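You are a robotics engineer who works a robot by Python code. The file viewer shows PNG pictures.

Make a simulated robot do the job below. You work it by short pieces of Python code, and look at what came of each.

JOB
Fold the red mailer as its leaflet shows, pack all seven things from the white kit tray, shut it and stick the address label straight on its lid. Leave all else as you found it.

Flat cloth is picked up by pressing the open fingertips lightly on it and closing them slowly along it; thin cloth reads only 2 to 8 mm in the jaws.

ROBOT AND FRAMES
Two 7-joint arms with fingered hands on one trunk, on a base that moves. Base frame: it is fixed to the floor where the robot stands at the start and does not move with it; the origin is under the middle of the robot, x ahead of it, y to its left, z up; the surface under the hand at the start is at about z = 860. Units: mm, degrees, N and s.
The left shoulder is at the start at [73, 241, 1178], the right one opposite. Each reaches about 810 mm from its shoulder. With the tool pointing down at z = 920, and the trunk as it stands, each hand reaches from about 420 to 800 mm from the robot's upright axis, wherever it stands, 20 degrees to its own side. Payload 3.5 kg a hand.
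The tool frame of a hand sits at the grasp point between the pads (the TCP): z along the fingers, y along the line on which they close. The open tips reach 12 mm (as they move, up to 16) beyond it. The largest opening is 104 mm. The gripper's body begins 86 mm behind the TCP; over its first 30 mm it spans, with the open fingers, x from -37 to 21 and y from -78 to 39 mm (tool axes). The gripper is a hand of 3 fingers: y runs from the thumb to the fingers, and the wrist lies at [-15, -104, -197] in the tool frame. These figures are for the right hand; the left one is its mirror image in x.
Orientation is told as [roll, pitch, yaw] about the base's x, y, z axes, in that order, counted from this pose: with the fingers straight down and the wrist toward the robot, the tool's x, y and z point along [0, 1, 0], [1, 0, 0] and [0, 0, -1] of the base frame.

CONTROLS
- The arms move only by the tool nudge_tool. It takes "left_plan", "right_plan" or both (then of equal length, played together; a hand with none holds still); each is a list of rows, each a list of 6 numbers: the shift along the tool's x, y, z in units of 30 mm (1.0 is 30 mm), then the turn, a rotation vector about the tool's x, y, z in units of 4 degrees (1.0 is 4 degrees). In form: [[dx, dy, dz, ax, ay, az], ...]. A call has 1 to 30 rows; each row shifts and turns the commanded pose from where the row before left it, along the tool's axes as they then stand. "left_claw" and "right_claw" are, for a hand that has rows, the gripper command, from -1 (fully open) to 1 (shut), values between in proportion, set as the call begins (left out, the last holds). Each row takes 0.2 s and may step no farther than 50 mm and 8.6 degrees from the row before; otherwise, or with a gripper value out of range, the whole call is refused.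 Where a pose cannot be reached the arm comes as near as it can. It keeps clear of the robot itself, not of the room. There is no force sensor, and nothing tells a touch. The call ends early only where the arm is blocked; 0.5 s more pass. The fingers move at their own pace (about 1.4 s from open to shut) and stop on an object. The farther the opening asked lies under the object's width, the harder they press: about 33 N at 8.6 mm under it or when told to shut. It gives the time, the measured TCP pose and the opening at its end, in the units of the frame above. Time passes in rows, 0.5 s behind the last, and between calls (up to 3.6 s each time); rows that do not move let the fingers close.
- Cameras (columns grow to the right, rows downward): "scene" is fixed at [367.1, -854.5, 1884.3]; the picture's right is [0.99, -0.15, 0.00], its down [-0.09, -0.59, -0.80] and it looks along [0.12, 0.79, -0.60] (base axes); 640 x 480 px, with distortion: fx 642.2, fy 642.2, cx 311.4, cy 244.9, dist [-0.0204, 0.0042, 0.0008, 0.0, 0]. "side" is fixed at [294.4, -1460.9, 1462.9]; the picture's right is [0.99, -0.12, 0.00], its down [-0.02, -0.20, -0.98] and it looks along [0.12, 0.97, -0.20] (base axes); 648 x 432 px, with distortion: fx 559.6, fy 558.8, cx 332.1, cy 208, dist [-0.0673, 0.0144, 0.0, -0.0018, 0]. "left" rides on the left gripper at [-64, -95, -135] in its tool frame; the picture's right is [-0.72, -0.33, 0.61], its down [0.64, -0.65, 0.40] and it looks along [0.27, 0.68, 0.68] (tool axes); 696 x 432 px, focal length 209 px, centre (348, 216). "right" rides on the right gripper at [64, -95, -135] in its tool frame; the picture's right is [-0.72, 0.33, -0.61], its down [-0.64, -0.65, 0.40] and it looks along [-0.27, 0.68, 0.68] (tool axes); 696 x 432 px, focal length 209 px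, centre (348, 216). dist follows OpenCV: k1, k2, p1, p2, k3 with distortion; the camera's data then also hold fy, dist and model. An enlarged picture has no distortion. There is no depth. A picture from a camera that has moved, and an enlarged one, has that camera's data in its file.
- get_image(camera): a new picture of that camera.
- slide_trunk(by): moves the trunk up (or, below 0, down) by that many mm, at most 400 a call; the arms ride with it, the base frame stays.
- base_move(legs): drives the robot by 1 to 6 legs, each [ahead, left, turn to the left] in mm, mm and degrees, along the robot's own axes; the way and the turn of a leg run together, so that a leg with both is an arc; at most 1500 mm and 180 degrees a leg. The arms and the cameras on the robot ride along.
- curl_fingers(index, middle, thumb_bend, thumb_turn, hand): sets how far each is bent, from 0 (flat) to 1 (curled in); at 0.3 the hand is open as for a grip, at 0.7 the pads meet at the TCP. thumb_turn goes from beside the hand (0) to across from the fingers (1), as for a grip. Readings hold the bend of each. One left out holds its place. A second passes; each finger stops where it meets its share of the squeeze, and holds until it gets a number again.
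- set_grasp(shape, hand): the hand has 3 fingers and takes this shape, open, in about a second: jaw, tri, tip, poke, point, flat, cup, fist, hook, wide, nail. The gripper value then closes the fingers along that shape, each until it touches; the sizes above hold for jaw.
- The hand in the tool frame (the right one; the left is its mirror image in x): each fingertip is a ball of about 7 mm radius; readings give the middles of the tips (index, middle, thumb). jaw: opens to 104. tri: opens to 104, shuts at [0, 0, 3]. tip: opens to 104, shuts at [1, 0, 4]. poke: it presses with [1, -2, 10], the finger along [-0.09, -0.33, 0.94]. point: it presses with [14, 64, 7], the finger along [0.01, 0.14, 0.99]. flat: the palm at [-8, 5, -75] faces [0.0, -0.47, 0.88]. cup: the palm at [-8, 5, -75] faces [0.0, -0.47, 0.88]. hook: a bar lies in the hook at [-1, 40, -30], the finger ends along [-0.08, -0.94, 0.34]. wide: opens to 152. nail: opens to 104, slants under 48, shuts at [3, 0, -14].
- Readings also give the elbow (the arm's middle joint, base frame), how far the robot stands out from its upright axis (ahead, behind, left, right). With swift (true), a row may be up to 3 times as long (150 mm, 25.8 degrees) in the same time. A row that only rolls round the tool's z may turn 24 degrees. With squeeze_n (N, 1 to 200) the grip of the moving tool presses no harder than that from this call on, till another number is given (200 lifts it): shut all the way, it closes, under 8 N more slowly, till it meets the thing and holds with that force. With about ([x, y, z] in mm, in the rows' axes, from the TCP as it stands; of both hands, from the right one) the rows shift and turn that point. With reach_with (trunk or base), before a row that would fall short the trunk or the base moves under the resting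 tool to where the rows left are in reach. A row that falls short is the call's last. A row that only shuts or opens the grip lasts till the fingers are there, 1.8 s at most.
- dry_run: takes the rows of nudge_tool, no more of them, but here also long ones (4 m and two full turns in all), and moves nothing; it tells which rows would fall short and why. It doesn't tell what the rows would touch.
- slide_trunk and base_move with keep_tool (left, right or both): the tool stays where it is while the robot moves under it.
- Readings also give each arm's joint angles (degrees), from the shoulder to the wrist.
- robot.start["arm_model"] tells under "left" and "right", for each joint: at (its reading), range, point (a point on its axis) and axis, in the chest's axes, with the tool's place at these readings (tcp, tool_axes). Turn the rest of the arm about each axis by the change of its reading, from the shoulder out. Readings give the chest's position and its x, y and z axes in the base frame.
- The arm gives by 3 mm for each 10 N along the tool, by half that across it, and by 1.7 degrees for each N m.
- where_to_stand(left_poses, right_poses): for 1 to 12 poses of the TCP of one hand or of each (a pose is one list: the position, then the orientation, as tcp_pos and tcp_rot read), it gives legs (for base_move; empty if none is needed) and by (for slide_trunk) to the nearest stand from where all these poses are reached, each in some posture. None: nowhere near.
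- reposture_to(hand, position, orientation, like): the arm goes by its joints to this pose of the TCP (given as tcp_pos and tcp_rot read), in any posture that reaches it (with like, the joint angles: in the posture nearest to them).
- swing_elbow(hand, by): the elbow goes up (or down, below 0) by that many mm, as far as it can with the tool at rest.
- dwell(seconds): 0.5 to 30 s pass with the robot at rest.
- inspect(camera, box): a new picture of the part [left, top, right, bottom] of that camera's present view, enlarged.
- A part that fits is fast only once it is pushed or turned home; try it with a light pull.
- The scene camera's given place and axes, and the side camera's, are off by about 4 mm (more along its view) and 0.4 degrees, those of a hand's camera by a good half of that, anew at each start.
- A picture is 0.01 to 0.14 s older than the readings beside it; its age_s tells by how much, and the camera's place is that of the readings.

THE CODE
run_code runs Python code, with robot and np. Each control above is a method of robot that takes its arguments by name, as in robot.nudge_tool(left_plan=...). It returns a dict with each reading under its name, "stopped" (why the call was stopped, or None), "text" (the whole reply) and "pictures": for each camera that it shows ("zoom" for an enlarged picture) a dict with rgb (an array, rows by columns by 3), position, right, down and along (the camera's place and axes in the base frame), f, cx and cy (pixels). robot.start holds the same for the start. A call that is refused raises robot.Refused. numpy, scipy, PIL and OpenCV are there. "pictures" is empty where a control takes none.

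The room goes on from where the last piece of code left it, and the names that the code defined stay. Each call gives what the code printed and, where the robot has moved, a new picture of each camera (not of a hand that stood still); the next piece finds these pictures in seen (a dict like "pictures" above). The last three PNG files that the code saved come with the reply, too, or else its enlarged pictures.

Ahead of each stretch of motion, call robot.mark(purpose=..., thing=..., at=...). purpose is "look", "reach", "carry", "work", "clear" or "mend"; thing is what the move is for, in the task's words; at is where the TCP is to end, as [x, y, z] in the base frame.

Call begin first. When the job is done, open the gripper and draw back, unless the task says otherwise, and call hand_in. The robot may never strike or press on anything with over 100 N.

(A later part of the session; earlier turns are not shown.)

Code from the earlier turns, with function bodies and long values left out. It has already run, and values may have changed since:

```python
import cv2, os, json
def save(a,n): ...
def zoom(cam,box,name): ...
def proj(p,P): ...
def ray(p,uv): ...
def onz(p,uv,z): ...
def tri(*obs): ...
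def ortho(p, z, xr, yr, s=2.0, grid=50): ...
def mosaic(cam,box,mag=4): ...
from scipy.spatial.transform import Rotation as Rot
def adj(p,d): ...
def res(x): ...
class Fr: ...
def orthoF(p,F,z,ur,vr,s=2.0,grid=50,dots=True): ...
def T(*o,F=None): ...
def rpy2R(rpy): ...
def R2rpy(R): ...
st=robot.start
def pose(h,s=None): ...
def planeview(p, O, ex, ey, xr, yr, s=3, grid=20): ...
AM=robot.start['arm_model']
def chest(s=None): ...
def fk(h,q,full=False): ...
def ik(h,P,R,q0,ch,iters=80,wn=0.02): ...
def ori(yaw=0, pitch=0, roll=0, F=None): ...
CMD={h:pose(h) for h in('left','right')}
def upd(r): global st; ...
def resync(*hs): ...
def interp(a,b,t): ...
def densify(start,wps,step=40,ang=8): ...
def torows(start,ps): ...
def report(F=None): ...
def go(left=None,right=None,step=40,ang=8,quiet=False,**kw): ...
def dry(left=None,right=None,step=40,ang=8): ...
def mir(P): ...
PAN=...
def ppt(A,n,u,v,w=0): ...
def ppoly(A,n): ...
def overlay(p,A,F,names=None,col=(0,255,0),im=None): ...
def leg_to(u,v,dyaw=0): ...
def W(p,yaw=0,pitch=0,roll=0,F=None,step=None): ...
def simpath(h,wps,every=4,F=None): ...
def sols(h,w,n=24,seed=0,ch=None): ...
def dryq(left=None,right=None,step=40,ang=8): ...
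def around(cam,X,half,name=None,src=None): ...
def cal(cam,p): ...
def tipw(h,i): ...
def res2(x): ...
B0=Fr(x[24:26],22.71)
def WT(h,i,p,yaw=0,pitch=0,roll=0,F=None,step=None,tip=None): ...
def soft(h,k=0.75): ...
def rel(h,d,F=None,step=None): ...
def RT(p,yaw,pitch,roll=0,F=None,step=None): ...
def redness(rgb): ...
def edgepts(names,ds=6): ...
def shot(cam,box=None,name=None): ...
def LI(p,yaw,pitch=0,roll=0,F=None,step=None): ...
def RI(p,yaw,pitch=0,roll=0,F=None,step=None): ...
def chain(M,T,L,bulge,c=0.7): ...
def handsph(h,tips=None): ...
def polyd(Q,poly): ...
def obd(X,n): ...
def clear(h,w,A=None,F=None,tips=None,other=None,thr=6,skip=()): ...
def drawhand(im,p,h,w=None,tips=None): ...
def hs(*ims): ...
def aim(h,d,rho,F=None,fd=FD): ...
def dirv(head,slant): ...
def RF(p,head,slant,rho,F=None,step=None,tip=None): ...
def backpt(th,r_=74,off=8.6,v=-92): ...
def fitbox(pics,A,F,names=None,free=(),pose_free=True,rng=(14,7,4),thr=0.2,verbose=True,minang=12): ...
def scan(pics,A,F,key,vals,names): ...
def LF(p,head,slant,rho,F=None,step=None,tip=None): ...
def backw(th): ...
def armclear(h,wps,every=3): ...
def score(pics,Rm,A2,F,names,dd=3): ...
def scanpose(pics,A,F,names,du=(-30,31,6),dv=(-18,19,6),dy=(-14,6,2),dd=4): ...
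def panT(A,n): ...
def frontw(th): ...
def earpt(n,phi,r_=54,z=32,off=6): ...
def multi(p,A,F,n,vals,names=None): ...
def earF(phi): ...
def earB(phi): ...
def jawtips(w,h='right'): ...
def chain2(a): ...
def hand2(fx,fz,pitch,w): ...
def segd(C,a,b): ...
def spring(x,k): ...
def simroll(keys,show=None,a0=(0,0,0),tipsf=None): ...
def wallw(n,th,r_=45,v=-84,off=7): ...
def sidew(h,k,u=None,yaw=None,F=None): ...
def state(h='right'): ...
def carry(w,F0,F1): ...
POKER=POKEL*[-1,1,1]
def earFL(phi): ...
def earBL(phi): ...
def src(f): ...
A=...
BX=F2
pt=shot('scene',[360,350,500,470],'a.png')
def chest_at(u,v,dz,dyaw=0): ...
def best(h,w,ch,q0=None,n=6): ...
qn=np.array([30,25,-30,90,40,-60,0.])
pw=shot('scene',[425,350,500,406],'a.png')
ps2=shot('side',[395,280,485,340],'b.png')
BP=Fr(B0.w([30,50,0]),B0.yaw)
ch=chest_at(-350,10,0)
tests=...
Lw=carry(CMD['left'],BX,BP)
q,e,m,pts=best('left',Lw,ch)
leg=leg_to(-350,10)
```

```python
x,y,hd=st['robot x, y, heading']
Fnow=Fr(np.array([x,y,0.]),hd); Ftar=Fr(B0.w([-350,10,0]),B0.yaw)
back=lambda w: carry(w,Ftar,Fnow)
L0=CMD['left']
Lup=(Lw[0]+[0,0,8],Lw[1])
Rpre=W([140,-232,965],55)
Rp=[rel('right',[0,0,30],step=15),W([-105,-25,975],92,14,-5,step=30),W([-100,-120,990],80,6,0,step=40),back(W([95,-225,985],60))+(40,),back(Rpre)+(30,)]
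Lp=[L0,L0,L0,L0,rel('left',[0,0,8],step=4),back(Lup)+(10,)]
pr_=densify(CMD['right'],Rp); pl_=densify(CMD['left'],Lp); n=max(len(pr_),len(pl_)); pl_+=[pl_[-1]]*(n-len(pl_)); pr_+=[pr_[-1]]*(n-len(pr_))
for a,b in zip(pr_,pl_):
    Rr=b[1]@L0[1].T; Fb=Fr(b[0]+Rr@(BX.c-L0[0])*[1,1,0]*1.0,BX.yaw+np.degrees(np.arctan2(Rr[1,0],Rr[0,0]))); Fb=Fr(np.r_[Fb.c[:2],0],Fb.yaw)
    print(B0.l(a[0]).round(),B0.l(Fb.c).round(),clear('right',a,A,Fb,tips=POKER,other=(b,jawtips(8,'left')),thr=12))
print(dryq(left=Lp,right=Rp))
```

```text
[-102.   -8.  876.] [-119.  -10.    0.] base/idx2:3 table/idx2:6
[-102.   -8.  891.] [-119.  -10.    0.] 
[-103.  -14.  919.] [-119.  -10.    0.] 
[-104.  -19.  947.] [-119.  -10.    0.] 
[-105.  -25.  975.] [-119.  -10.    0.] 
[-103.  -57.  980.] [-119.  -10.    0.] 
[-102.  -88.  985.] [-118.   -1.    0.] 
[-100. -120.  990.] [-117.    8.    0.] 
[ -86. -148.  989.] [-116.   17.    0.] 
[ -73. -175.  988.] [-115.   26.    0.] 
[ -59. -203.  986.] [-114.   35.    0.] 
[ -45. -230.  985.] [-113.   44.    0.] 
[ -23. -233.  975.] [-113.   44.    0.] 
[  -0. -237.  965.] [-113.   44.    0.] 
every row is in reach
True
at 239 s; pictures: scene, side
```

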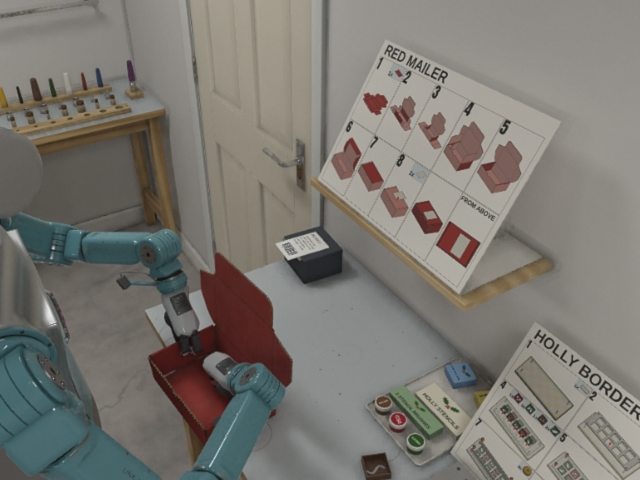

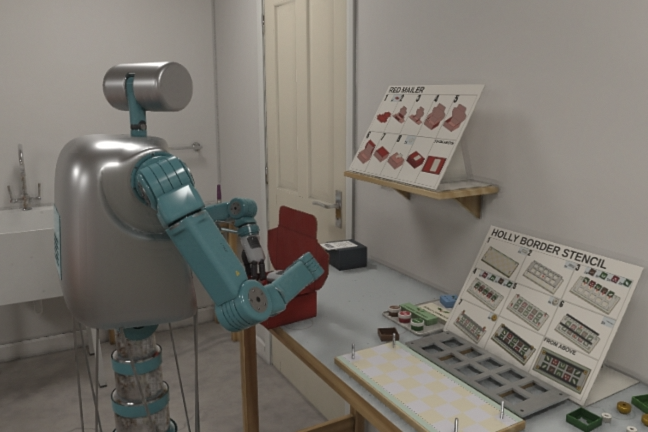

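```python
Lup=(Lw[0]+[0,0,5],Lw[1])
Lp=[L0,L0,L0,L0,rel('left',[0,0,5],step=5),back(Lup)+(10,)]
robot.mark(purpose='carry',thing='folded mailer, onto the table',at=[float(v) for v in Lw[0]])
r=go(left=Lp,right=Rp)
if not r['stopped']:
    cl,cr=CMD['left'],CMD['right']; x,y,hd=st['robot x, y, heading']; Fa=Fr(np.array([x,y,0.]),hd)
    r=upd(robot.base_move(legs=[leg_to(-350,10)])); print(r['stopped'])
    x,y,hd=st['robot x, y, heading']; Fb=Fr(np.array([x,y,0.]),hd); print(B0.l([x,y,0]),hd-B0.yaw)
    CMD['left']=carry(cl,Fa,Fb); CMD['right']=carry(cr,Fa,Fb); report()
ps=around('scene',BP.w([0,0,950]),100,src={'scene':robot.get_image(camera='scene')['pictures']['scene']}); save(overlay(ps,dict(A,dz=5),BP),'a.png')
```

```text
left tcp [-115.2  152.4  916.2] err [ 0.4 -0.6 -0. ] [-0.3 -0.2 -0.1] w 8.1 tips [-121.6  144.2  912.3] [-105.1  143.8  913.8] [-115.9  162.2  915.3] q [ 36  40 -45 111  70 -80 -40]
right tcp [  -3.1 -238.4  965. ] err [-2.9 -1.6  0. ] [-0.   0.1  0.2] w 0.0 tips [  -2.9 -236.8  961.6] [   2.6 -247.5 1011.9] [ -10.5 -236.8 1005.9] q [ 34  42 -24  99  69 -76 -29]
None
[-349.8   13.6    0. ] -0.010000000000001563
left tcp [ 30.  158.2 914.4] err [ 1.8 -4.  -1.8] [-0.2 -0.1 -0. ] w 7.9 tips [ 23.5 150.  910.5] [ 40.  149.5 911.9] [ 29.3 168.  913.5] q [ 36  40 -45 111  70 -80 -40]
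right tcp [ 139.9 -233.8  964.5] err [-0.2 -5.4 -0.5] [-0.2  0.1  0.1] w 0.0 tips [ 140.1 -232.3  961.1] [ 145.5 -242.9 1011.4] [ 132.6 -232.1 1005.4] q [ 34  42 -24  99  69 -76 -29]
at 245 s; pictures: scene, right, left, side, a.png
```

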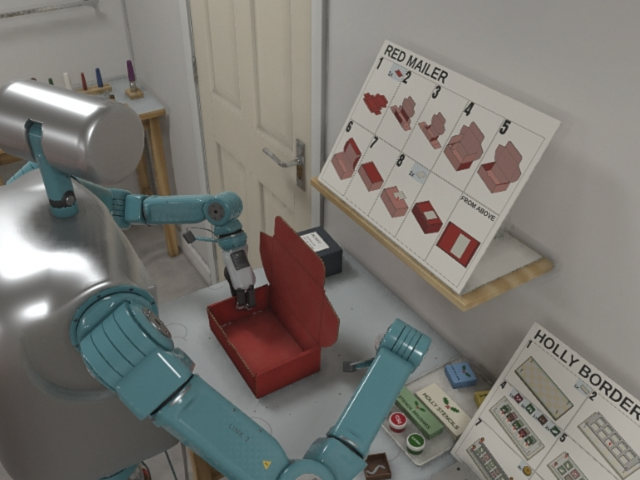

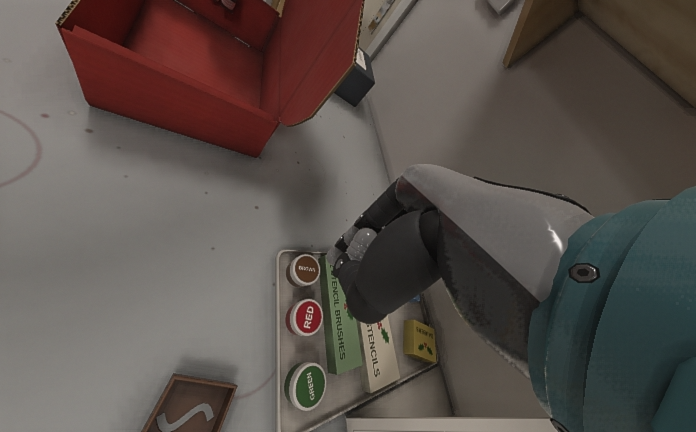

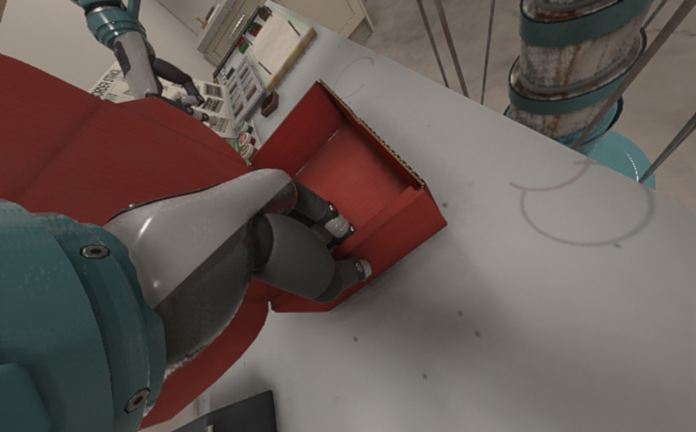

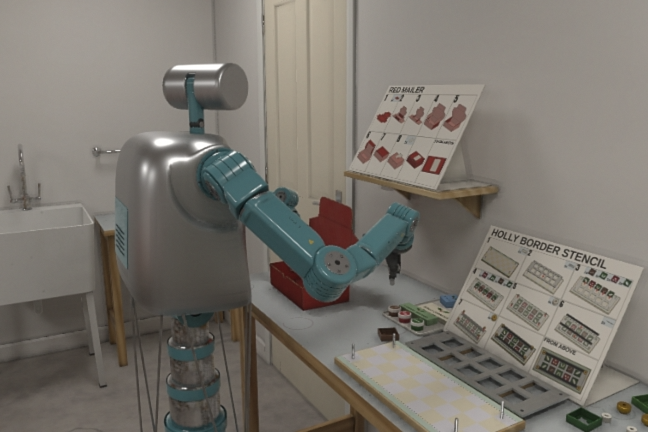

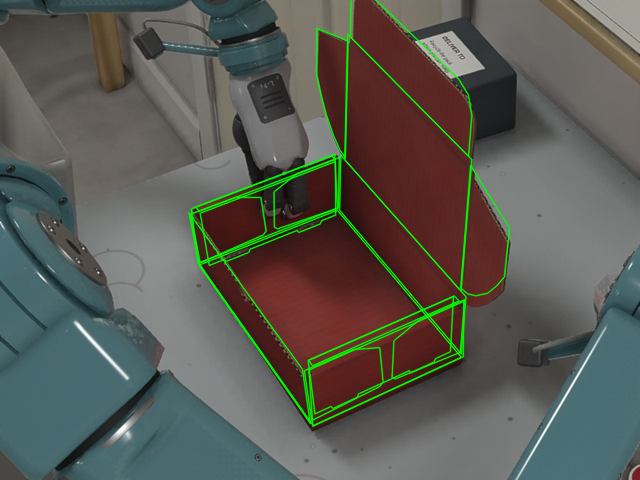

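```python
for h in('left','right'): CMD[h]=(CMD[h][0]+B0.R@np.array([0.8,-4.7,0]),CMD[h][1])
robot.mark(purpose='work',thing='left wall of the mailer, pressed home',at=[float(v) for v in CMD['left'][0]-[0,0,13]])
r=go(left=[rel('left',[0,0,-7],step=4),rel('left',[0,0,-13],step=3)])
r=go(left=[rel('left',[0,0,3])],left_claw=1-2*36/104)
upd(robot.set_grasp(shape='jaw',hand='right'))
ps=around('scene',BP.w([0,0,950]),90); pr=shot('right',[40,0,380,200]); pl=shot('left',[240,60,520,330])
A,BX=fitbox([ps,pr,pl],A,BP,names=['front','back','outL','outR','lid','flapL','flapR','tuck'],free=['back','front','lid','flapL','flapR','tuck'],rng=(12,6,3))
save(overlay(ps,A,BX),'a.png'); save(around('scene',BX.w([0,105,885]),32)['rgb'],'b.png'); save((shot('right',[160,0,290,70])['rgb']*1.5).clip(0,255),'c.png')
```

```text
left tcp [ 30.1 158.3 908.5] err [1.1 0.8 5.3] [-0.5 -0.2 -0.1] w 8.1 tips [ 24.  150.  905.2] [ 39.4 149.6 906.1] [ 29.7 168.3 908.1] q [ 36  40 -46 110  70 -79 -42]
right tcp [ 140.7 -234.2  964.6] err [-0.2 -1.  -0.4] [-0.2  0.1  0.1] w 0.0 tips [ 140.9 -232.6  961.2] [ 146.3 -243.3 1011.5] [ 133.4 -232.4 1005.5] q [ 34  42 -24  99  69 -76 -29]
left tcp [ 31.1 160.1 905. ] err [ 2.1  2.6 -1.2] [-0.1  0.  -0.1] w 16.5 tips [ 25.5 148.9 900.2] [ 41.2 147.4 900.7] [ 29.4 173.5 904.7] q [ 36  40 -46 110  69 -79 -42]
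right tcp [ 141.2 -234.1  964.5] err [ 0.3 -0.9 -0.5] [-0.2  0.1  0.1] w 0.0 tips [ 141.4 -232.5  961.1] [ 146.8 -243.1 1011.4] [ 133.9 -232.3 1005.4] q [ 34  42 -24  99  69 -76 -29]
n [162, 93, 72] med 0.43 centre [29.1 48.2] dyaw -0.68 {'back': 85.5, 'front': 85.5, 'lid': 1.7, 'flapL': 2.1, 'flapR': 2.3, 'tuck': 1.3}
at 248 s; pictures: scene, right, left, side, a.png, b.png, c.png
```

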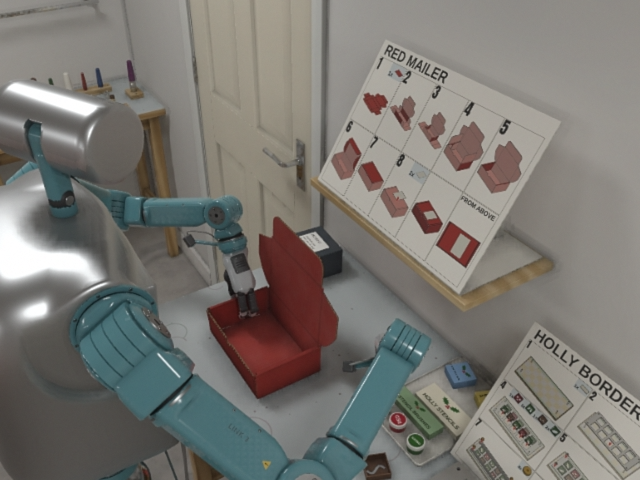

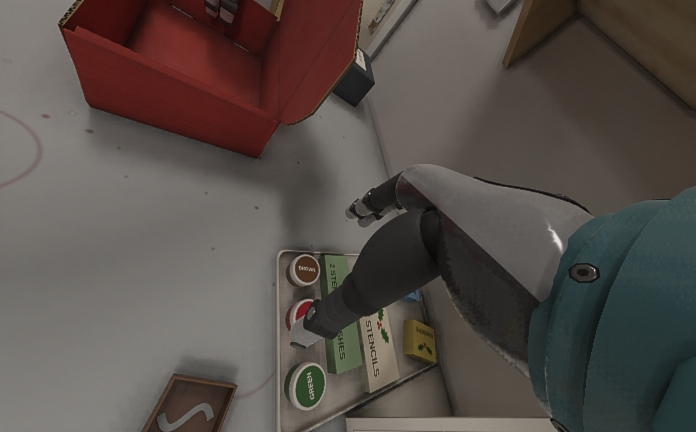

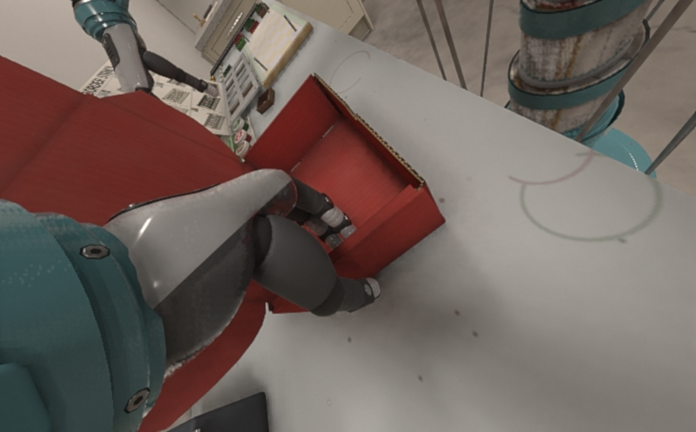

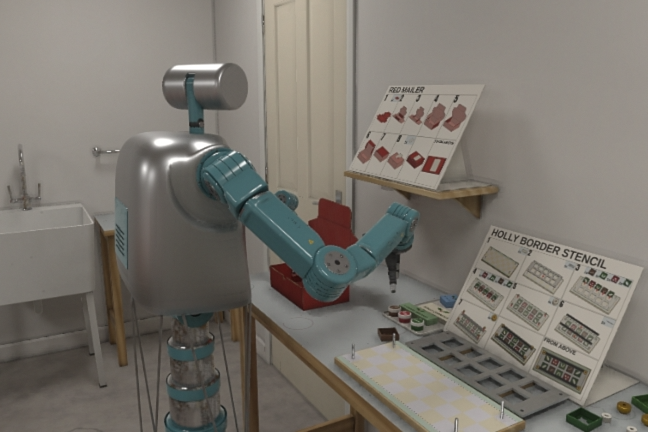

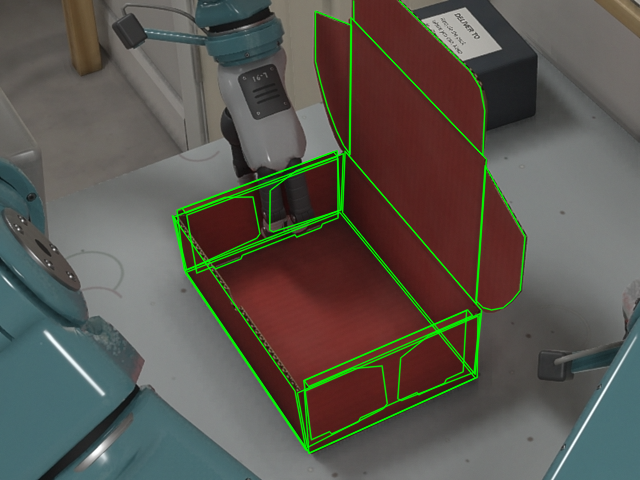

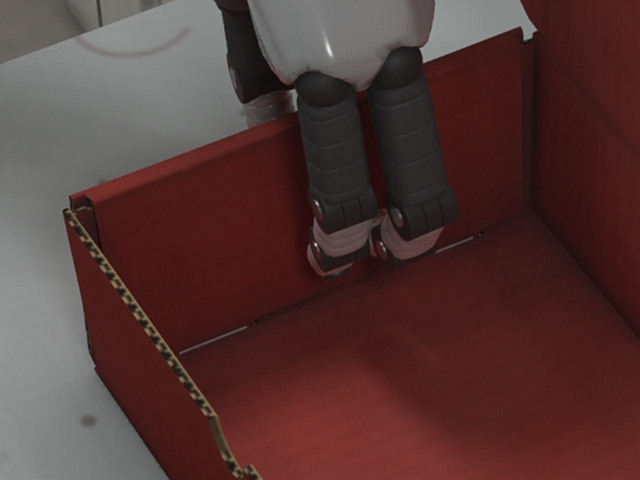

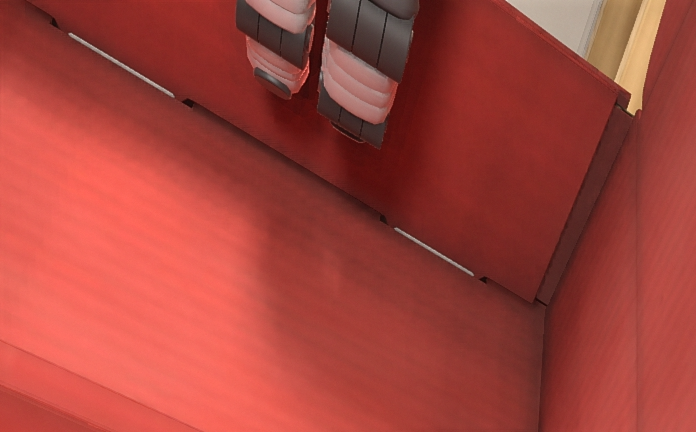

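```python
def flapw(h,a,out,al,w,s=98,roll=55,th=None,F=None,A_=None):
    # thumb tip centre: a in front of the lid's mid plane, out beyond the crease, s along the lid; al heading inward
    F=F or BX; A_=dict(A_ or A); sg=1 if h=='left' else -1
    if th is not None: A_['lid']=th
    p=ppt(A_,'lid',143.5+s,sg*(104+out),a)
    return WT(h,2,p,-sg*(90+al),0,sg*roll,F,tip=jawtips(w,h)[2])
def gaps(h,w,op,A_,F=None):
    X,r_,nm=handsph(h,jawtips(op,h)); Xb=(F or BX).l(X@w[1].T+w[0]); fl='flapL' if h=='left' else 'flapR'
    def dist(A2,n,m):
        R,t=panT(A2,n); d=polyd((Xb[m]-t)@R,PAN[n][3])-1.4-r_[m]; i=np.argmin(d); return d[i],nm[m][i],((Xb[m]-t)@R)[i]
    th=np.array([n.startswith('thb') for n in nm]); fg=~th
    ph=None
    for a in range(150,-40,-1):
        d,part,loc=dist(dict(A_,**{fl:a}),fl,th)
        if d<0: ph=(a+1,str(part),round(abs(loc[1])-104)); break
    d,part,loc=dist(A_,'lid',fg); d2=dist(dict(A_,**{fl:ph[0] if ph else 0}),fl,fg)
    return 'flap',ph,'lidgap %.1f %s out %.0f'%(d,part,abs(loc[1])-104),'fing-flap %.0f'%d2[0]
FK=[(-11,84,14,80),(-11,66,14,66),(0,60,8,66),(12,52,-1,66),(24,42,-10,66),(33,30,-18,50),(39,19,-22,50),(41,9,-22,40)]
for k in FK:
    o=[]
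    for h in('left','right'):
        w=flapw(h,*k); q,e,m,pts=best(h,w,chest()); o.append('e%.0f m%.0f %s elb%s'%(e,m,q.round().astype(int),B0.l(pts[3]).round()))
    wl,wr=flapw('left',*k),flapw('right',*k)
    print(k,gaps('left',wl,k[3],A),clear('left',wl,None,tips=jawtips(k[3],'left'),other=(wr,jawtips(k[3])),thr=25)); print('    ',*o)
```

```text
(-11, 84, 14, 80) ('flap', None, 'lidgap -3.5 mid2 out -10', 'fing-flap 3') 
     e0 m21 [ 23  60 -31 123  80 -37 -89] elb[-223.  505. 1132.] e0 m17 [ 26  45 -35 127  57 -47 -72] elb[-195. -430. 1078.]
(-11, 66, 14, 66) ('flap', (-3, 'thb2', 67), 'lidgap -6.8 mid2 out -15', 'fing-flap 6') 
     e0 m21 [ 25  58 -33 123  77 -38 -86] elb[-216.  500. 1127.] e0 m18 [ 27  43 -37 126  54 -48 -70] elb[-188. -422. 1074.]
(0, 60, 8, 66) ('flap', (16, 'thb2', 67), 'lidgap -4.2 mid2 out -21', 'fing-flap 14') 
     e0 m15 [ 23  57 -34 129  59 -38 -68] elb[-219.  497. 1121.] e0 m14 [ 26  41 -39 130  40 -51 -57] elb[-189. -413. 1065.]
(12, 52, -1, 66) ('flap', (37, 'thb1', 69), 'lidgap -5.0 mid2 out -29', 'fing-flap 22') 
     e0 m10 [ 22  53 -36 134  37 -45 -47] elb[-219.  482. 1101.] e0 m10 [ 27  36 -44 134  22 -58 -42] elb[-185. -393. 1052.]
(24, 42, -10, 66) ('flap', (57, 'thb1', 70), 'lidgap -5.5 mid2 out -37', 'fing-flap 29') 
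     e0 m6 [ 23  47 -40 138  19 -55 -32] elb[-210.  461. 1080.] e0 m9 [ 28  31 -50 135   7 -68 -30] elb[-174. -366. 1040.]
(33, 30, -18, 50) ('flap', (70, 'thb1', 66), 'lidgap -2.2 mid2 out -30', 'fing-flap 23') 
     e0 m3 [ 24  43 -45 141   7 -66 -23] elb[-201.  441. 1065.] e0 m8 [ 29  26 -55 136  -4 -77 -24] elb[-168. -341. 1030.]
(39, 19, -22, 50) ('flap', (82, 'thb1', 66), 'lidgap -0.2 mid2 out -39', 'fing-flap 32') 
     e0 m3 [ 26  38 -49 141   0 -73 -20] elb[-190.  422. 1054.] e0 m10 [ 29  22 -58 134 -10 -82 -21] elb[-163. -318. 1024.]
(41, 9, -22, 40) ('flap', (92, 'thb2', 39), 'lidgap 5.6 mid2 out -39', 'fing-flap 32') 
     e0 m3 [ 26  37 -50 141  -1 -74 -20] elb[-189.  417. 1051.] e0 m10 [ 29  20 -58 134 -11 -83 -21] elb[-163. -312. 1022.]
at 248 s; pictures: none, as the robot has not moved
```

```python
prt=shot('right',[250,235,470,425]); pst=shot('scene',[360,350,500,470])
save(hs(orthoF(prt,B0,885.5,(115,400),(-390,-185),s=2.6,grid=20,dots=False),orthoF(pt,B0,885.5,(115,400),(-390,-185),s=2.6,grid=20,dots=False)),'a.png')
save(prt['rgb'],'b.png')
```

```text
at 248 s; pictures: a.png, b.png
```

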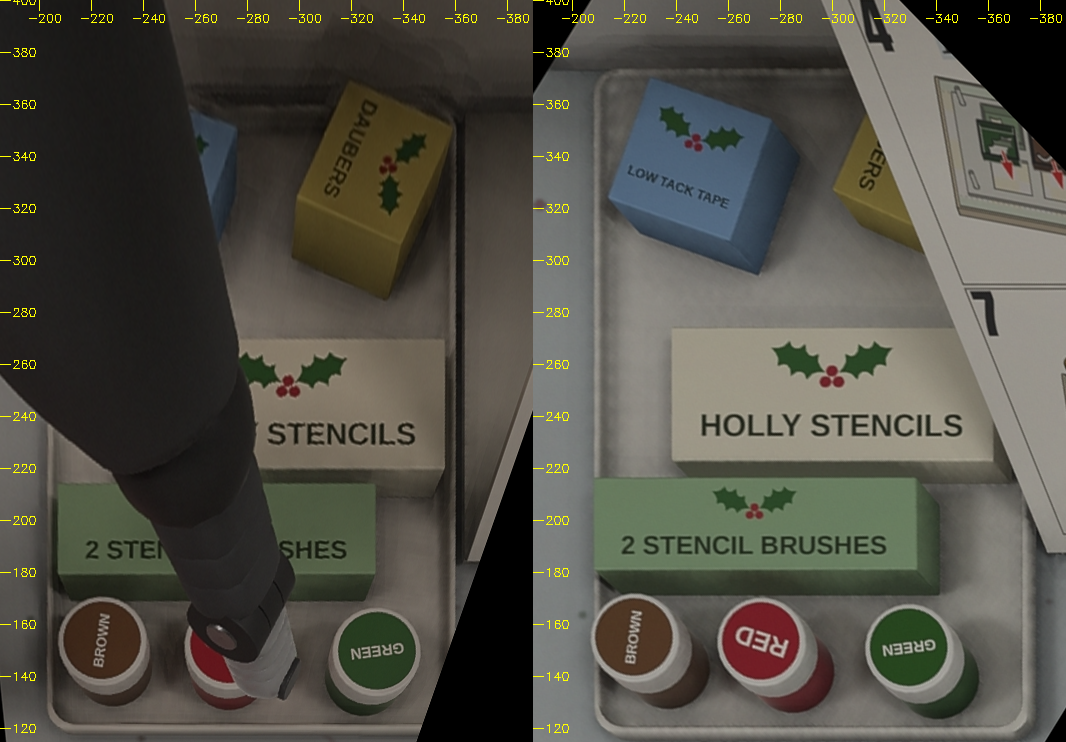

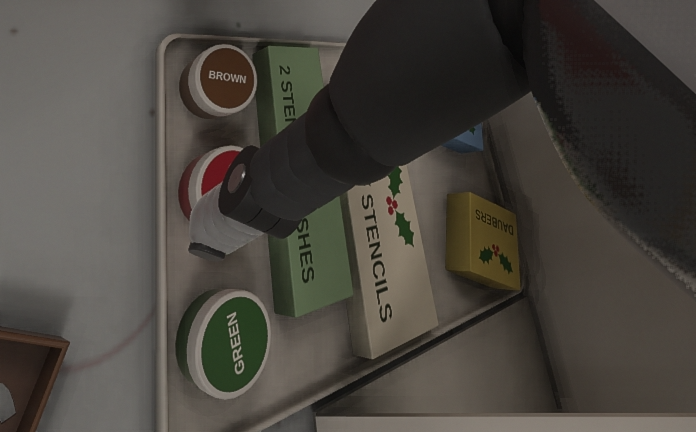

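```python
def flow(start,wps,step=42,ang=7.5,end=10,beg=20,it=3):
    # corner-cut path through the waypoints, resampled, easing in at the end
    P=[start[:2]]+[w[:2] for w in wps]
    for _ in range(it):
        Q=[P[0]]
        for i in range(len(P)-1):
            if i>0: Q.append(interp(P[i],P[i+1],0.25))
            if i<len(P)-2: Q.append(interp(P[i],P[i+1],0.75))
        Q.append(P[-1]); P=Q
    D=densify(P[0],P[1:],2,0.5); D=[P[0]]+D
    dl=np.array([np.linalg.norm(b[0]-a[0]) for a,b in zip(D,D[1:])]); da=np.array([np.degrees(np.linalg.norm(Rot.from_matrix(a[1].T@b[1]).as_rotvec())) for a,b in zip(D,D[1:])])
    s=np.cumsum(dl); L=s[-1]; v=np.minimum(step,np.minimum(end*0.6+0.6*(L-s),beg*0.7+0.7*s))
    c=np.r_[0,np.cumsum(np.maximum(dl/v,da/ang))]; n=max(1,int(np.ceil(c[-1])))
    return [D[min(np.searchsorted(c,c[-1]*(i+1)/n-1e-9),len(D)-1)][:2]+(50,) for i in range(n)]
def fgo(left=None,right=None,step=42,end=10,beg=20,**kw):
    a={h:flow(CMD[h],w,step,end=end,beg=beg) for h,w in(('left',left),('right',right)) if w is not None}
    return go(**a,ang=8.5,**kw)
def pathclear(h,start,wps,op,A_=None,thr=8,skip=('tray','table','base'),other=None):
    out=[]
    for w in flow(start,wps,15):
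        c=clear(h,w,A_ or A,BX,tips=jawtips(op,h),thr=thr,skip=skip,other=other)
        if c: out.append('   %s %s'%(B0.l(w[0]).round(),c))
    print('\n'.join(out) if out else '   clear')
cl=lambda w:1-2*w/104
def G(p,yaw,pitch=0,F=None,off=(0,0)):
    R=ori(yaw,pitch,0,F or B0); return ((F or B0).w(p)-R@np.array([off[0],off[1],0.]),R)
up=lambda w,d:(w[0]+[0,0,d],w[1])
gB=G([154,-224,880.5],62,off=(-4,0)); pB=G([38,38,879.7],78,F=BX,off=(-2.5,0))
Lwait=W([-15,265,1005],-95,0,25)
Lp=[rel('left',[0,2,85]),W([15,215,1005],-92,0,10),Lwait]
pathclear('left',CMD['left'],Lp,36)
car=[up(gB,70),W([70,-185,975],68),W([45,-40,975],76),up(pB,100),pB]
pathclear('right',gB,car,34,skip=('tray','table','base','items'),other=(Lwait,jawtips(36,'left')))
print(dryq(left=flow(CMD['left'],Lp)),len(flow(gB,car)))
X,r_,nm=handsph('right',jawtips(40)); Xw=B0.l(X@gB[1].T+gB[0])
def boxd(X,c,size,yaw,top): 
    q=Rot.from_euler('z',-yaw,degrees=True).apply(X-[c[0],c[1],0]); return np.linalg.norm(np.c_[np.maximum(np.abs(q[:,:2])-np.array(size)/2,0),np.maximum(X[:,2]-top,0)],axis=1)
def cyld(X,c,top,r=17.5): return np.hypot(np.maximum(np.linalg.norm(X[:,:2]-c,axis=1)-r,0),np.maximum(X[:,2]-top,0))
print('brush',(boxd(Xw,(200.7,-268.4),(35.5,124),0,880.5)-r_).min(),'red',(cyld(Xw,(153,-273),885.5)-r_).min(),'brown',(cyld(Xw,(154,-224),885.5)-r_).min())
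```

```text
clear
   [  79. -176.  971.] flapR/mid0:7 flapR/mid1:7
   [  72. -163.  973.] flapR/mid0:0 flapR/mid1:0
   [  67. -149.  974.] flapR/mid0:6 flapR/mid1:6
every row is in reach
True 15
brush 3.460148168273273 red 4.155551517842929 brown 3.08629559055451
at 248 s; pictures: scene, side
```

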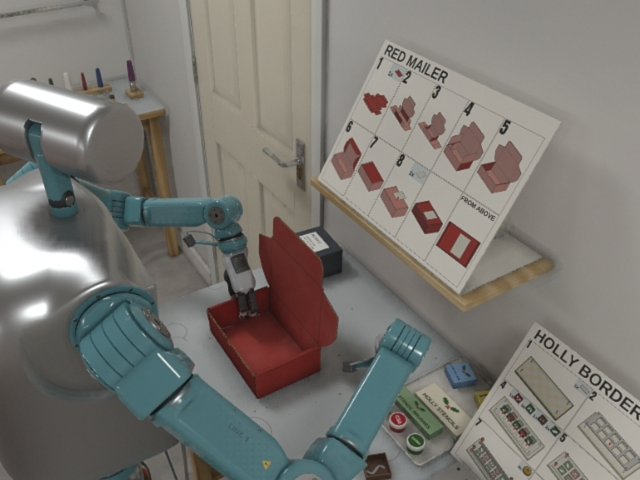

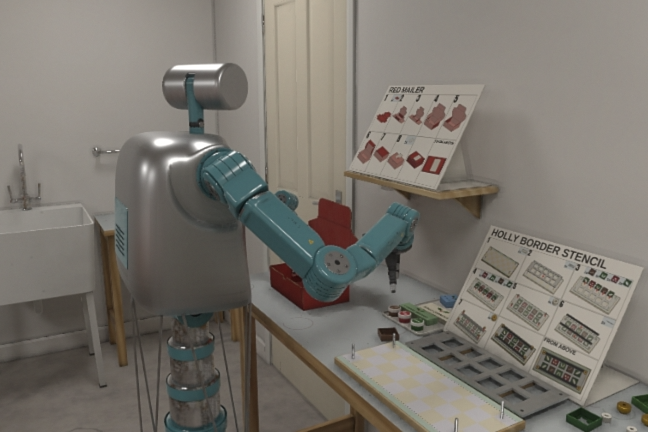

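```python
robot.mark(purpose='reach',thing='brown pot',at=[float(v) for v in gB[0]])
r=fgo(left=Lp,right=[up(gB,55),up(gB,20)],right_claw=cl(40))
p=shot('right',[250,150,440,320]); im=np.ascontiguousarray(p['rgb']).copy()
def circ(im,p,c,z,r=17.3,col=(0,255,0),F=None):
    t=np.linspace(0,2*np.pi,40); P=(F or B0).w(np.c_[c[0]+r*np.cos(t),c[1]+r*np.sin(t),np.full(40,z)]); cv2.polylines(im,[np.round(proj(p,P)*16).astype(np.int32)],True,col,1,cv2.LINE_AA,4)
circ(im,p,(154,-224),885.5); circ(im,p,(153,-273),885.5); save(im,'a.png')
```

```text
left tcp [ -16.8  266.5 1005.4] err [-1.8  1.5  0.4] [-0.1 -0.2  0.2] w 35.3 tips [-22.8 241.7 999.6] [  -7.4  240.8 1005.8] [ -13.5  292.1 1002.2] q [ -8  95 -12 136  99 -29 -71]
right tcp [ 148.3 -222.5  898.3] err [-2.1 -0.4 -2.2] [0.  0.2 0.3] w 38.8 tips [ 154.4 -195.7  894.6] [ 170.5 -203.7  894.4] [ 135.4 -247.1  895.3] q [ 34  37 -28  87  70 -71 -44]
at 251 s; pictures: scene, right, left, side, a.png
```

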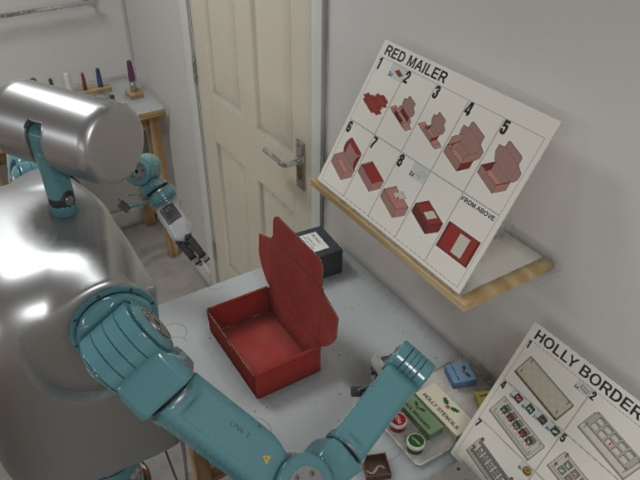

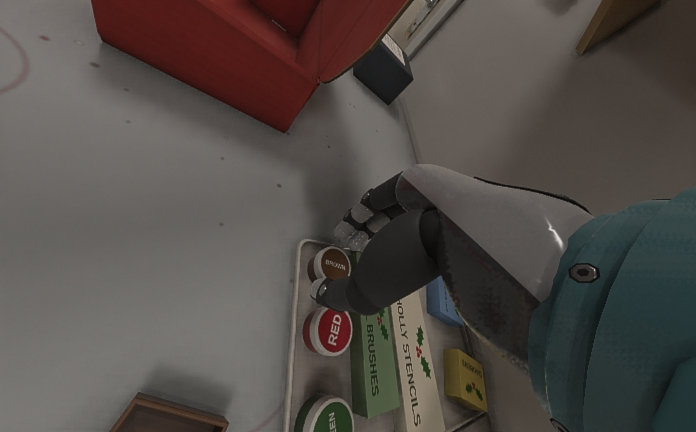

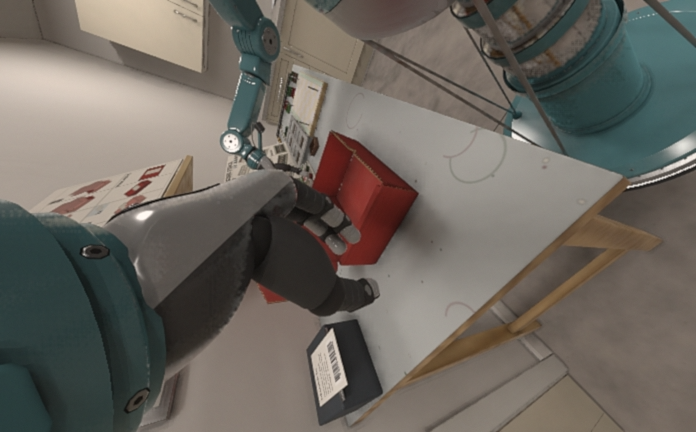

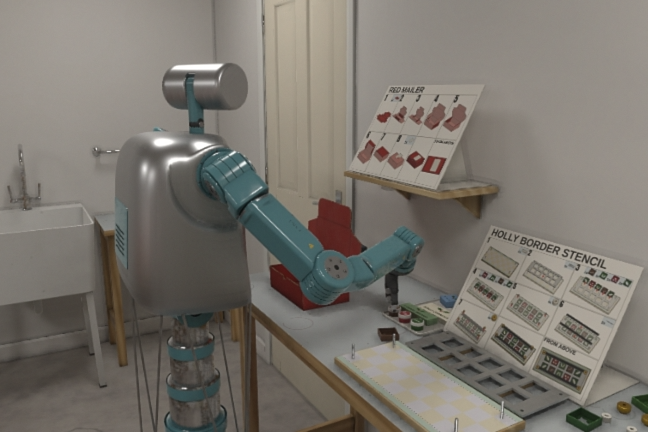

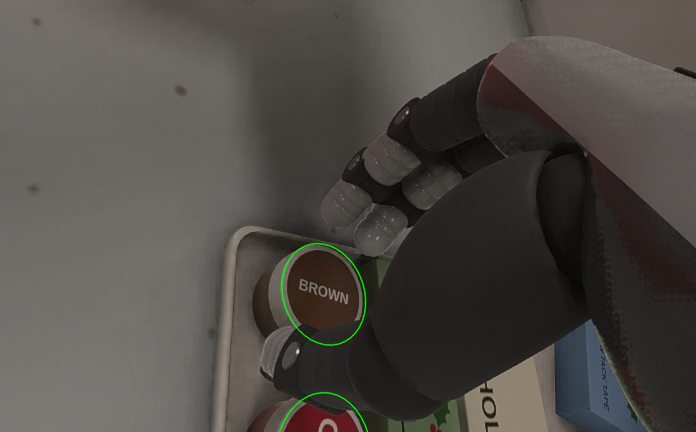

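```python
gB=(gB[0]+B0.R@np.array([0.8,0,0.8]),gB[1])
r=go(right=[gB],step=8,quiet=True)
r=go(right=[gB],right_claw=1.0,squeeze_n=15); wB=st['right_grip_width']
if 28<wB<38:
    car=[up(gB,75),W([45,-200,975],68),W([28,-40,975],76),up(pB,100),up(pB,1)]
    pathclear('right',gB,car,34,skip=('tray','table','base','items'))
    robot.mark(purpose='carry',thing='brown pot',at=[float(v) for v in pB[0]])
    r=fgo(right=car,end=7,beg=12)
    p=shot('right',[250,150,440,320]); save(p['rgb'],'a.png')
    save(overlay(around('scene',BX.w([0,20,900]),60),A,BX,names=['base']),'b.png')
```

```text
left tcp [ -16.6  266.7 1005.3] err [-1.6  1.7  0.3] [-0.1 -0.3  0.2] w 35.3 tips [-22.6 241.9 999.5] [  -7.3  240.9 1005.7] [ -13.3  292.3 1002.1] q [ -8  95 -12 136  99 -29 -71]
right tcp [ 149.4 -223.9  880.1] err [-1.9 -1.8 -1.2] [0.  0.2 0.3] w 28.7 tips [ 153.7 -204.   878. ] [ 169.3 -209.6  876.7] [ 139.  -240.8  878.9] q [ 33  36 -29  84  70 -69 -47]
   clear
left tcp [ -16.3  266.7 1005.3] err [-1.3  1.7  0.3] [-0.1 -0.3  0.2] w 35.3 tips [-22.3 241.9 999.5] [  -7.   240.9 1005.7] [ -13.   292.3 1002.1] q [ -8  95 -12 136  99 -29 -71]
right tcp [ 63.2  85.1 878.9] err [-2.  -1.2 -1.8] [-0.1  0.4 -0. ] w 25.3 tips [ 61.4 104.  874.6] [ 78.  103.9 874.8] [ 58.6  65.3 876.7] q [ 39   6 -54  87  46 -69 -23]
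at 257 s; pictures: scene, right, side, a.png, b.png
```

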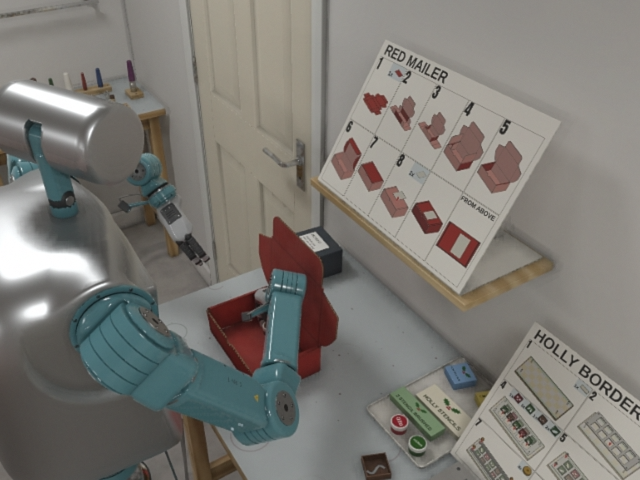

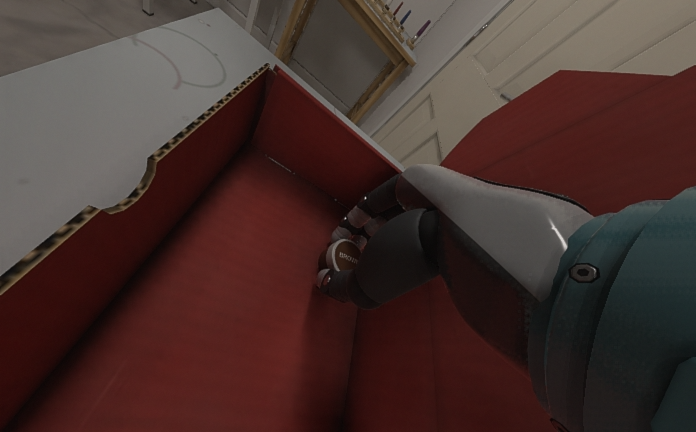

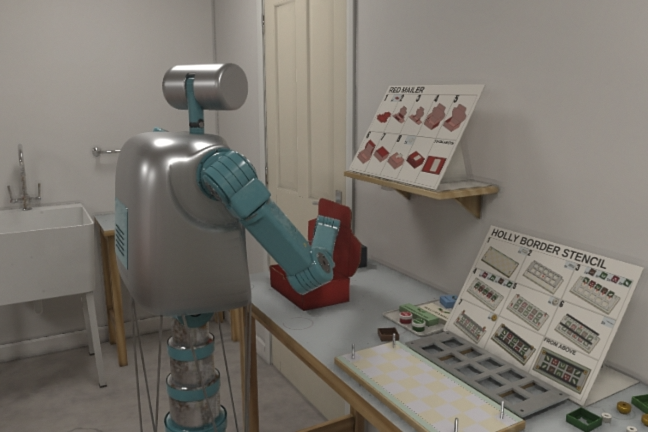

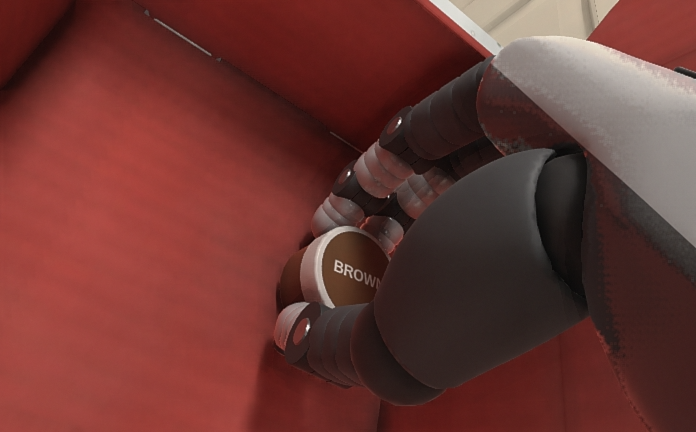

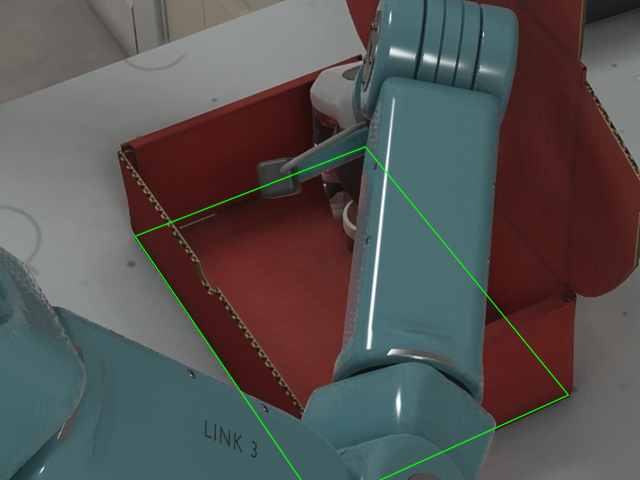

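```python
def release_to(path,op,thing,at=None,**kw):
    robot.mark(purpose='reach',thing=thing,at=[float(v) for v in (at or path[-1])[0]])
    w=[CMD['right']]+flow(CMD['right'],path,end=8,beg=16)
    return go(right=w,ang=8.5,right_claw=cl(op),**kw)
gR=G([153.7,-272.5,881.3],72,off=(-3,0)); pR=G([-1,38,880.5],78,F=BX,off=(-2.5,0))
X,r_,nm=handsph('right',jawtips(42)); Xw=B0.l(X@gR[1].T+gR[0])
print('brush',(boxd(Xw,(200.7,-268.4),(35.5,124),0,880.5)-r_).min(),'green',(cyld(Xw,(151,-329.3),885.5)-r_).min())
path=[up(pB,105),W([28,-40,975],76),W([48,-205,972],73),up(gR,70),gR]
pathclear('right',CMD['right'],path,42,skip=('tray','table','base','items'))
r=release_to(path,42,'red pot',quiet=True)
r=go(right=[gR],right_claw=1.0); wB=st['right_grip_width']
if 24<wB<38 and not r['stopped']:
    car=[up(gR,75),W([45,-205,975],74),W([25,-40,975],77),up(pR,100),pR]
    robot.mark(purpose='carry',thing='red pot',at=[float(v) for v in pR[0]])
    r=fgo(right=car,end=7,beg=12)
    p=shot('right',[250,150,440,320]); save(p['rgb'],'a.png')
```

```text
brush 3.9403734207193324 green 3.084037690229815
   clear
left tcp [ -16.3  266.6 1005.2] err [-1.3  1.6  0.2] [-0.2 -0.3  0.2] w 35.3 tips [-22.3 241.8 999.5] [  -7.   240.8 1005.6] [ -13.   292.2 1002. ] q [ -8  95 -12 136  99 -29 -71]
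right tcp [ 148.9 -271.7  881.3] err [-2.  -0.2  0. ] [0.1 0.2 0.1] w 28.7 tips [ 149.1 -251.2  878. ] [ 166.  -253.2  877.6] [ 142.4 -291.5  878.1] q [ 38  40 -30  74  81 -74 -65]
left tcp [ -16.5  266.7 1005.3] err [-1.5  1.7  0.3] [-0.1 -0.3  0.2] w 35.3 tips [-22.5 241.9 999.5] [  -7.1  241.  1005.7] [ -13.2  292.3 1002.1] q [ -8  95 -12 136  99 -29 -71]
right tcp [ 23.6  85.2 878.6] err [-2.6 -1.5 -1.9] [-0.2  0.1  0.1] w 26.7 tips [ 22.4 105.3 875.7] [ 38.9 105.2 874.8] [ 19.2  67.1 875.8] q [ 36  10 -58  96  43 -69 -16]
at 267 s; pictures: scene, right, side, a.png
```

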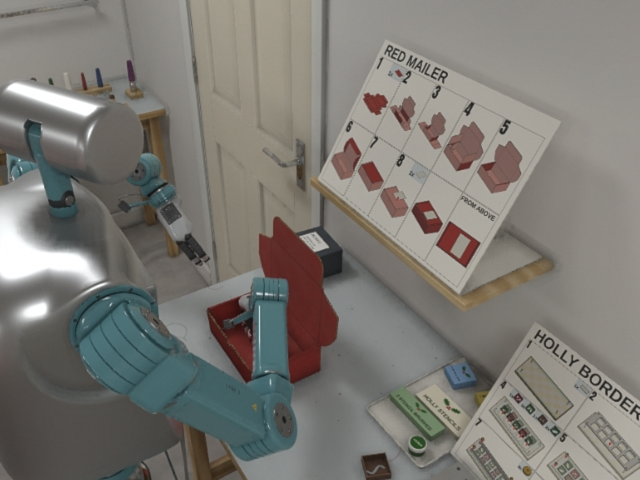

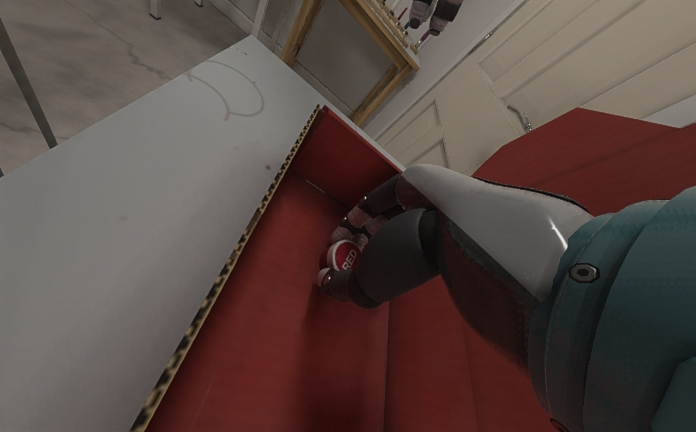

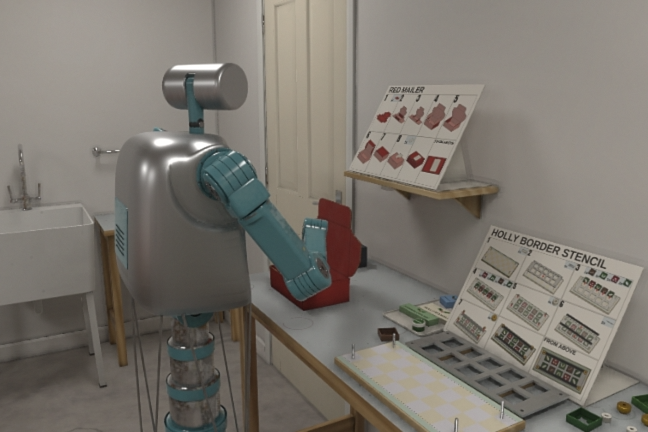

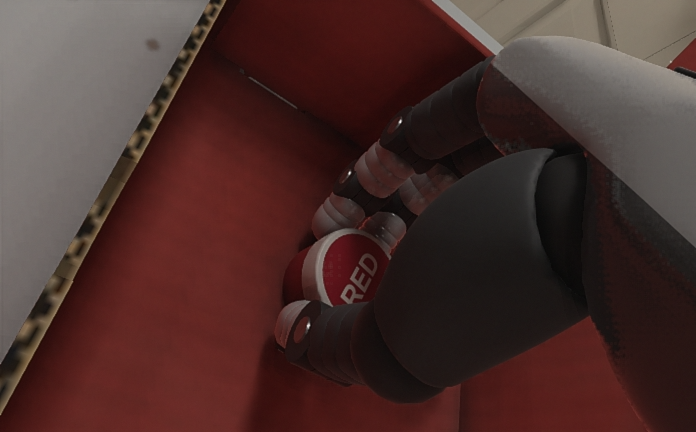

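```python
CMD['right']=(CMD['right'][0]+B0.R@np.array([-2,-1,-1.]),CMD['right'][1])
gG=G([151,-329.3,880.3],75,off=(-2.5,0)); pG=G([-41,37,879.5],82,F=BX,off=(-2.5,0))
X,r_,nm=handsph('right',jawtips(44)); Xw=B0.l(X@gG[1].T+gG[0])
print('brush',(boxd(Xw,(200.7,-268.4),(35.5,124),0,880.5)-r_).min())
path=[up(CMD['right'],105),W([22,-40,975],77),W([50,-225,968],76),up(gG,70),gG]
pathclear('right',CMD['right'],path,44,skip=('tray','table','base','items'))
car=[up(gG,75),W([45,-220,972],77),W([0,-40,975],80),up(pG,100),pG]
pathclear('right',gG,car,44,skip=('tray','table','base','items'))
r=release_to(path,43,'green pot',quiet=True)
r=go(right=[gG],right_claw=1.0); wB=st['right_grip_width']
if 24<wB<38 and not r['stopped']:
    robot.mark(purpose='carry',thing='green pot',at=[float(v) for v in pG[0]])
    r=fgo(right=car,end=7,beg=12)
    p=shot('right',[250,150,440,320]); save(p['rgb'],'a.png')
    pt2=shot('scene',[360,350,500,470]); save(orthoF(pt2,B0,880.5,(115,400),(-390,-185),s=2.6,grid=20,dots=True),'b.png')
```

```text
brush 7.226247116750843
   clear
   clear
left tcp [ -16.3  266.6 1005.2] err [-1.3  1.6  0.2] [-0.1 -0.3  0.2] w 35.3 tips [-22.3 241.8 999.4] [  -7.   240.8 1005.6] [ -13.   292.2 1002. ] q [ -8  95 -12 136  99 -29 -71]
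right tcp [ 150.2 -328.7  881.2] err [ 1.6 -0.   0.9] [-0.3  0.2  0.3] w 28.8 tips [ 149.3 -307.8  877.9] [ 165.7 -311.9  876.9] [ 143.7 -348.3  878. ] q [ 41  41 -28  63  84 -79 -78]
left tcp [ -16.3  266.7 1005.3] err [-1.3  1.7  0.3] [-0.1 -0.3  0.2] w 35.3 tips [-22.3 241.9 999.5] [  -7.   240.9 1005.7] [ -13.   292.3 1002.1] q [ -8  95 -12 136  99 -29 -71]
right tcp [-14.9  85.7 878.2] err [-1.1 -0.4 -1.3] [-0.2  0.   0.4] w 27.0 tips [-17.6 104.9 875.1] [ -2.1 102.4 873.9] [-19.2  65.5 875. ] q [ 34  11 -61 102  42 -70 -16]
at 278 s; pictures: scene, right, side, a.png, b.png
```

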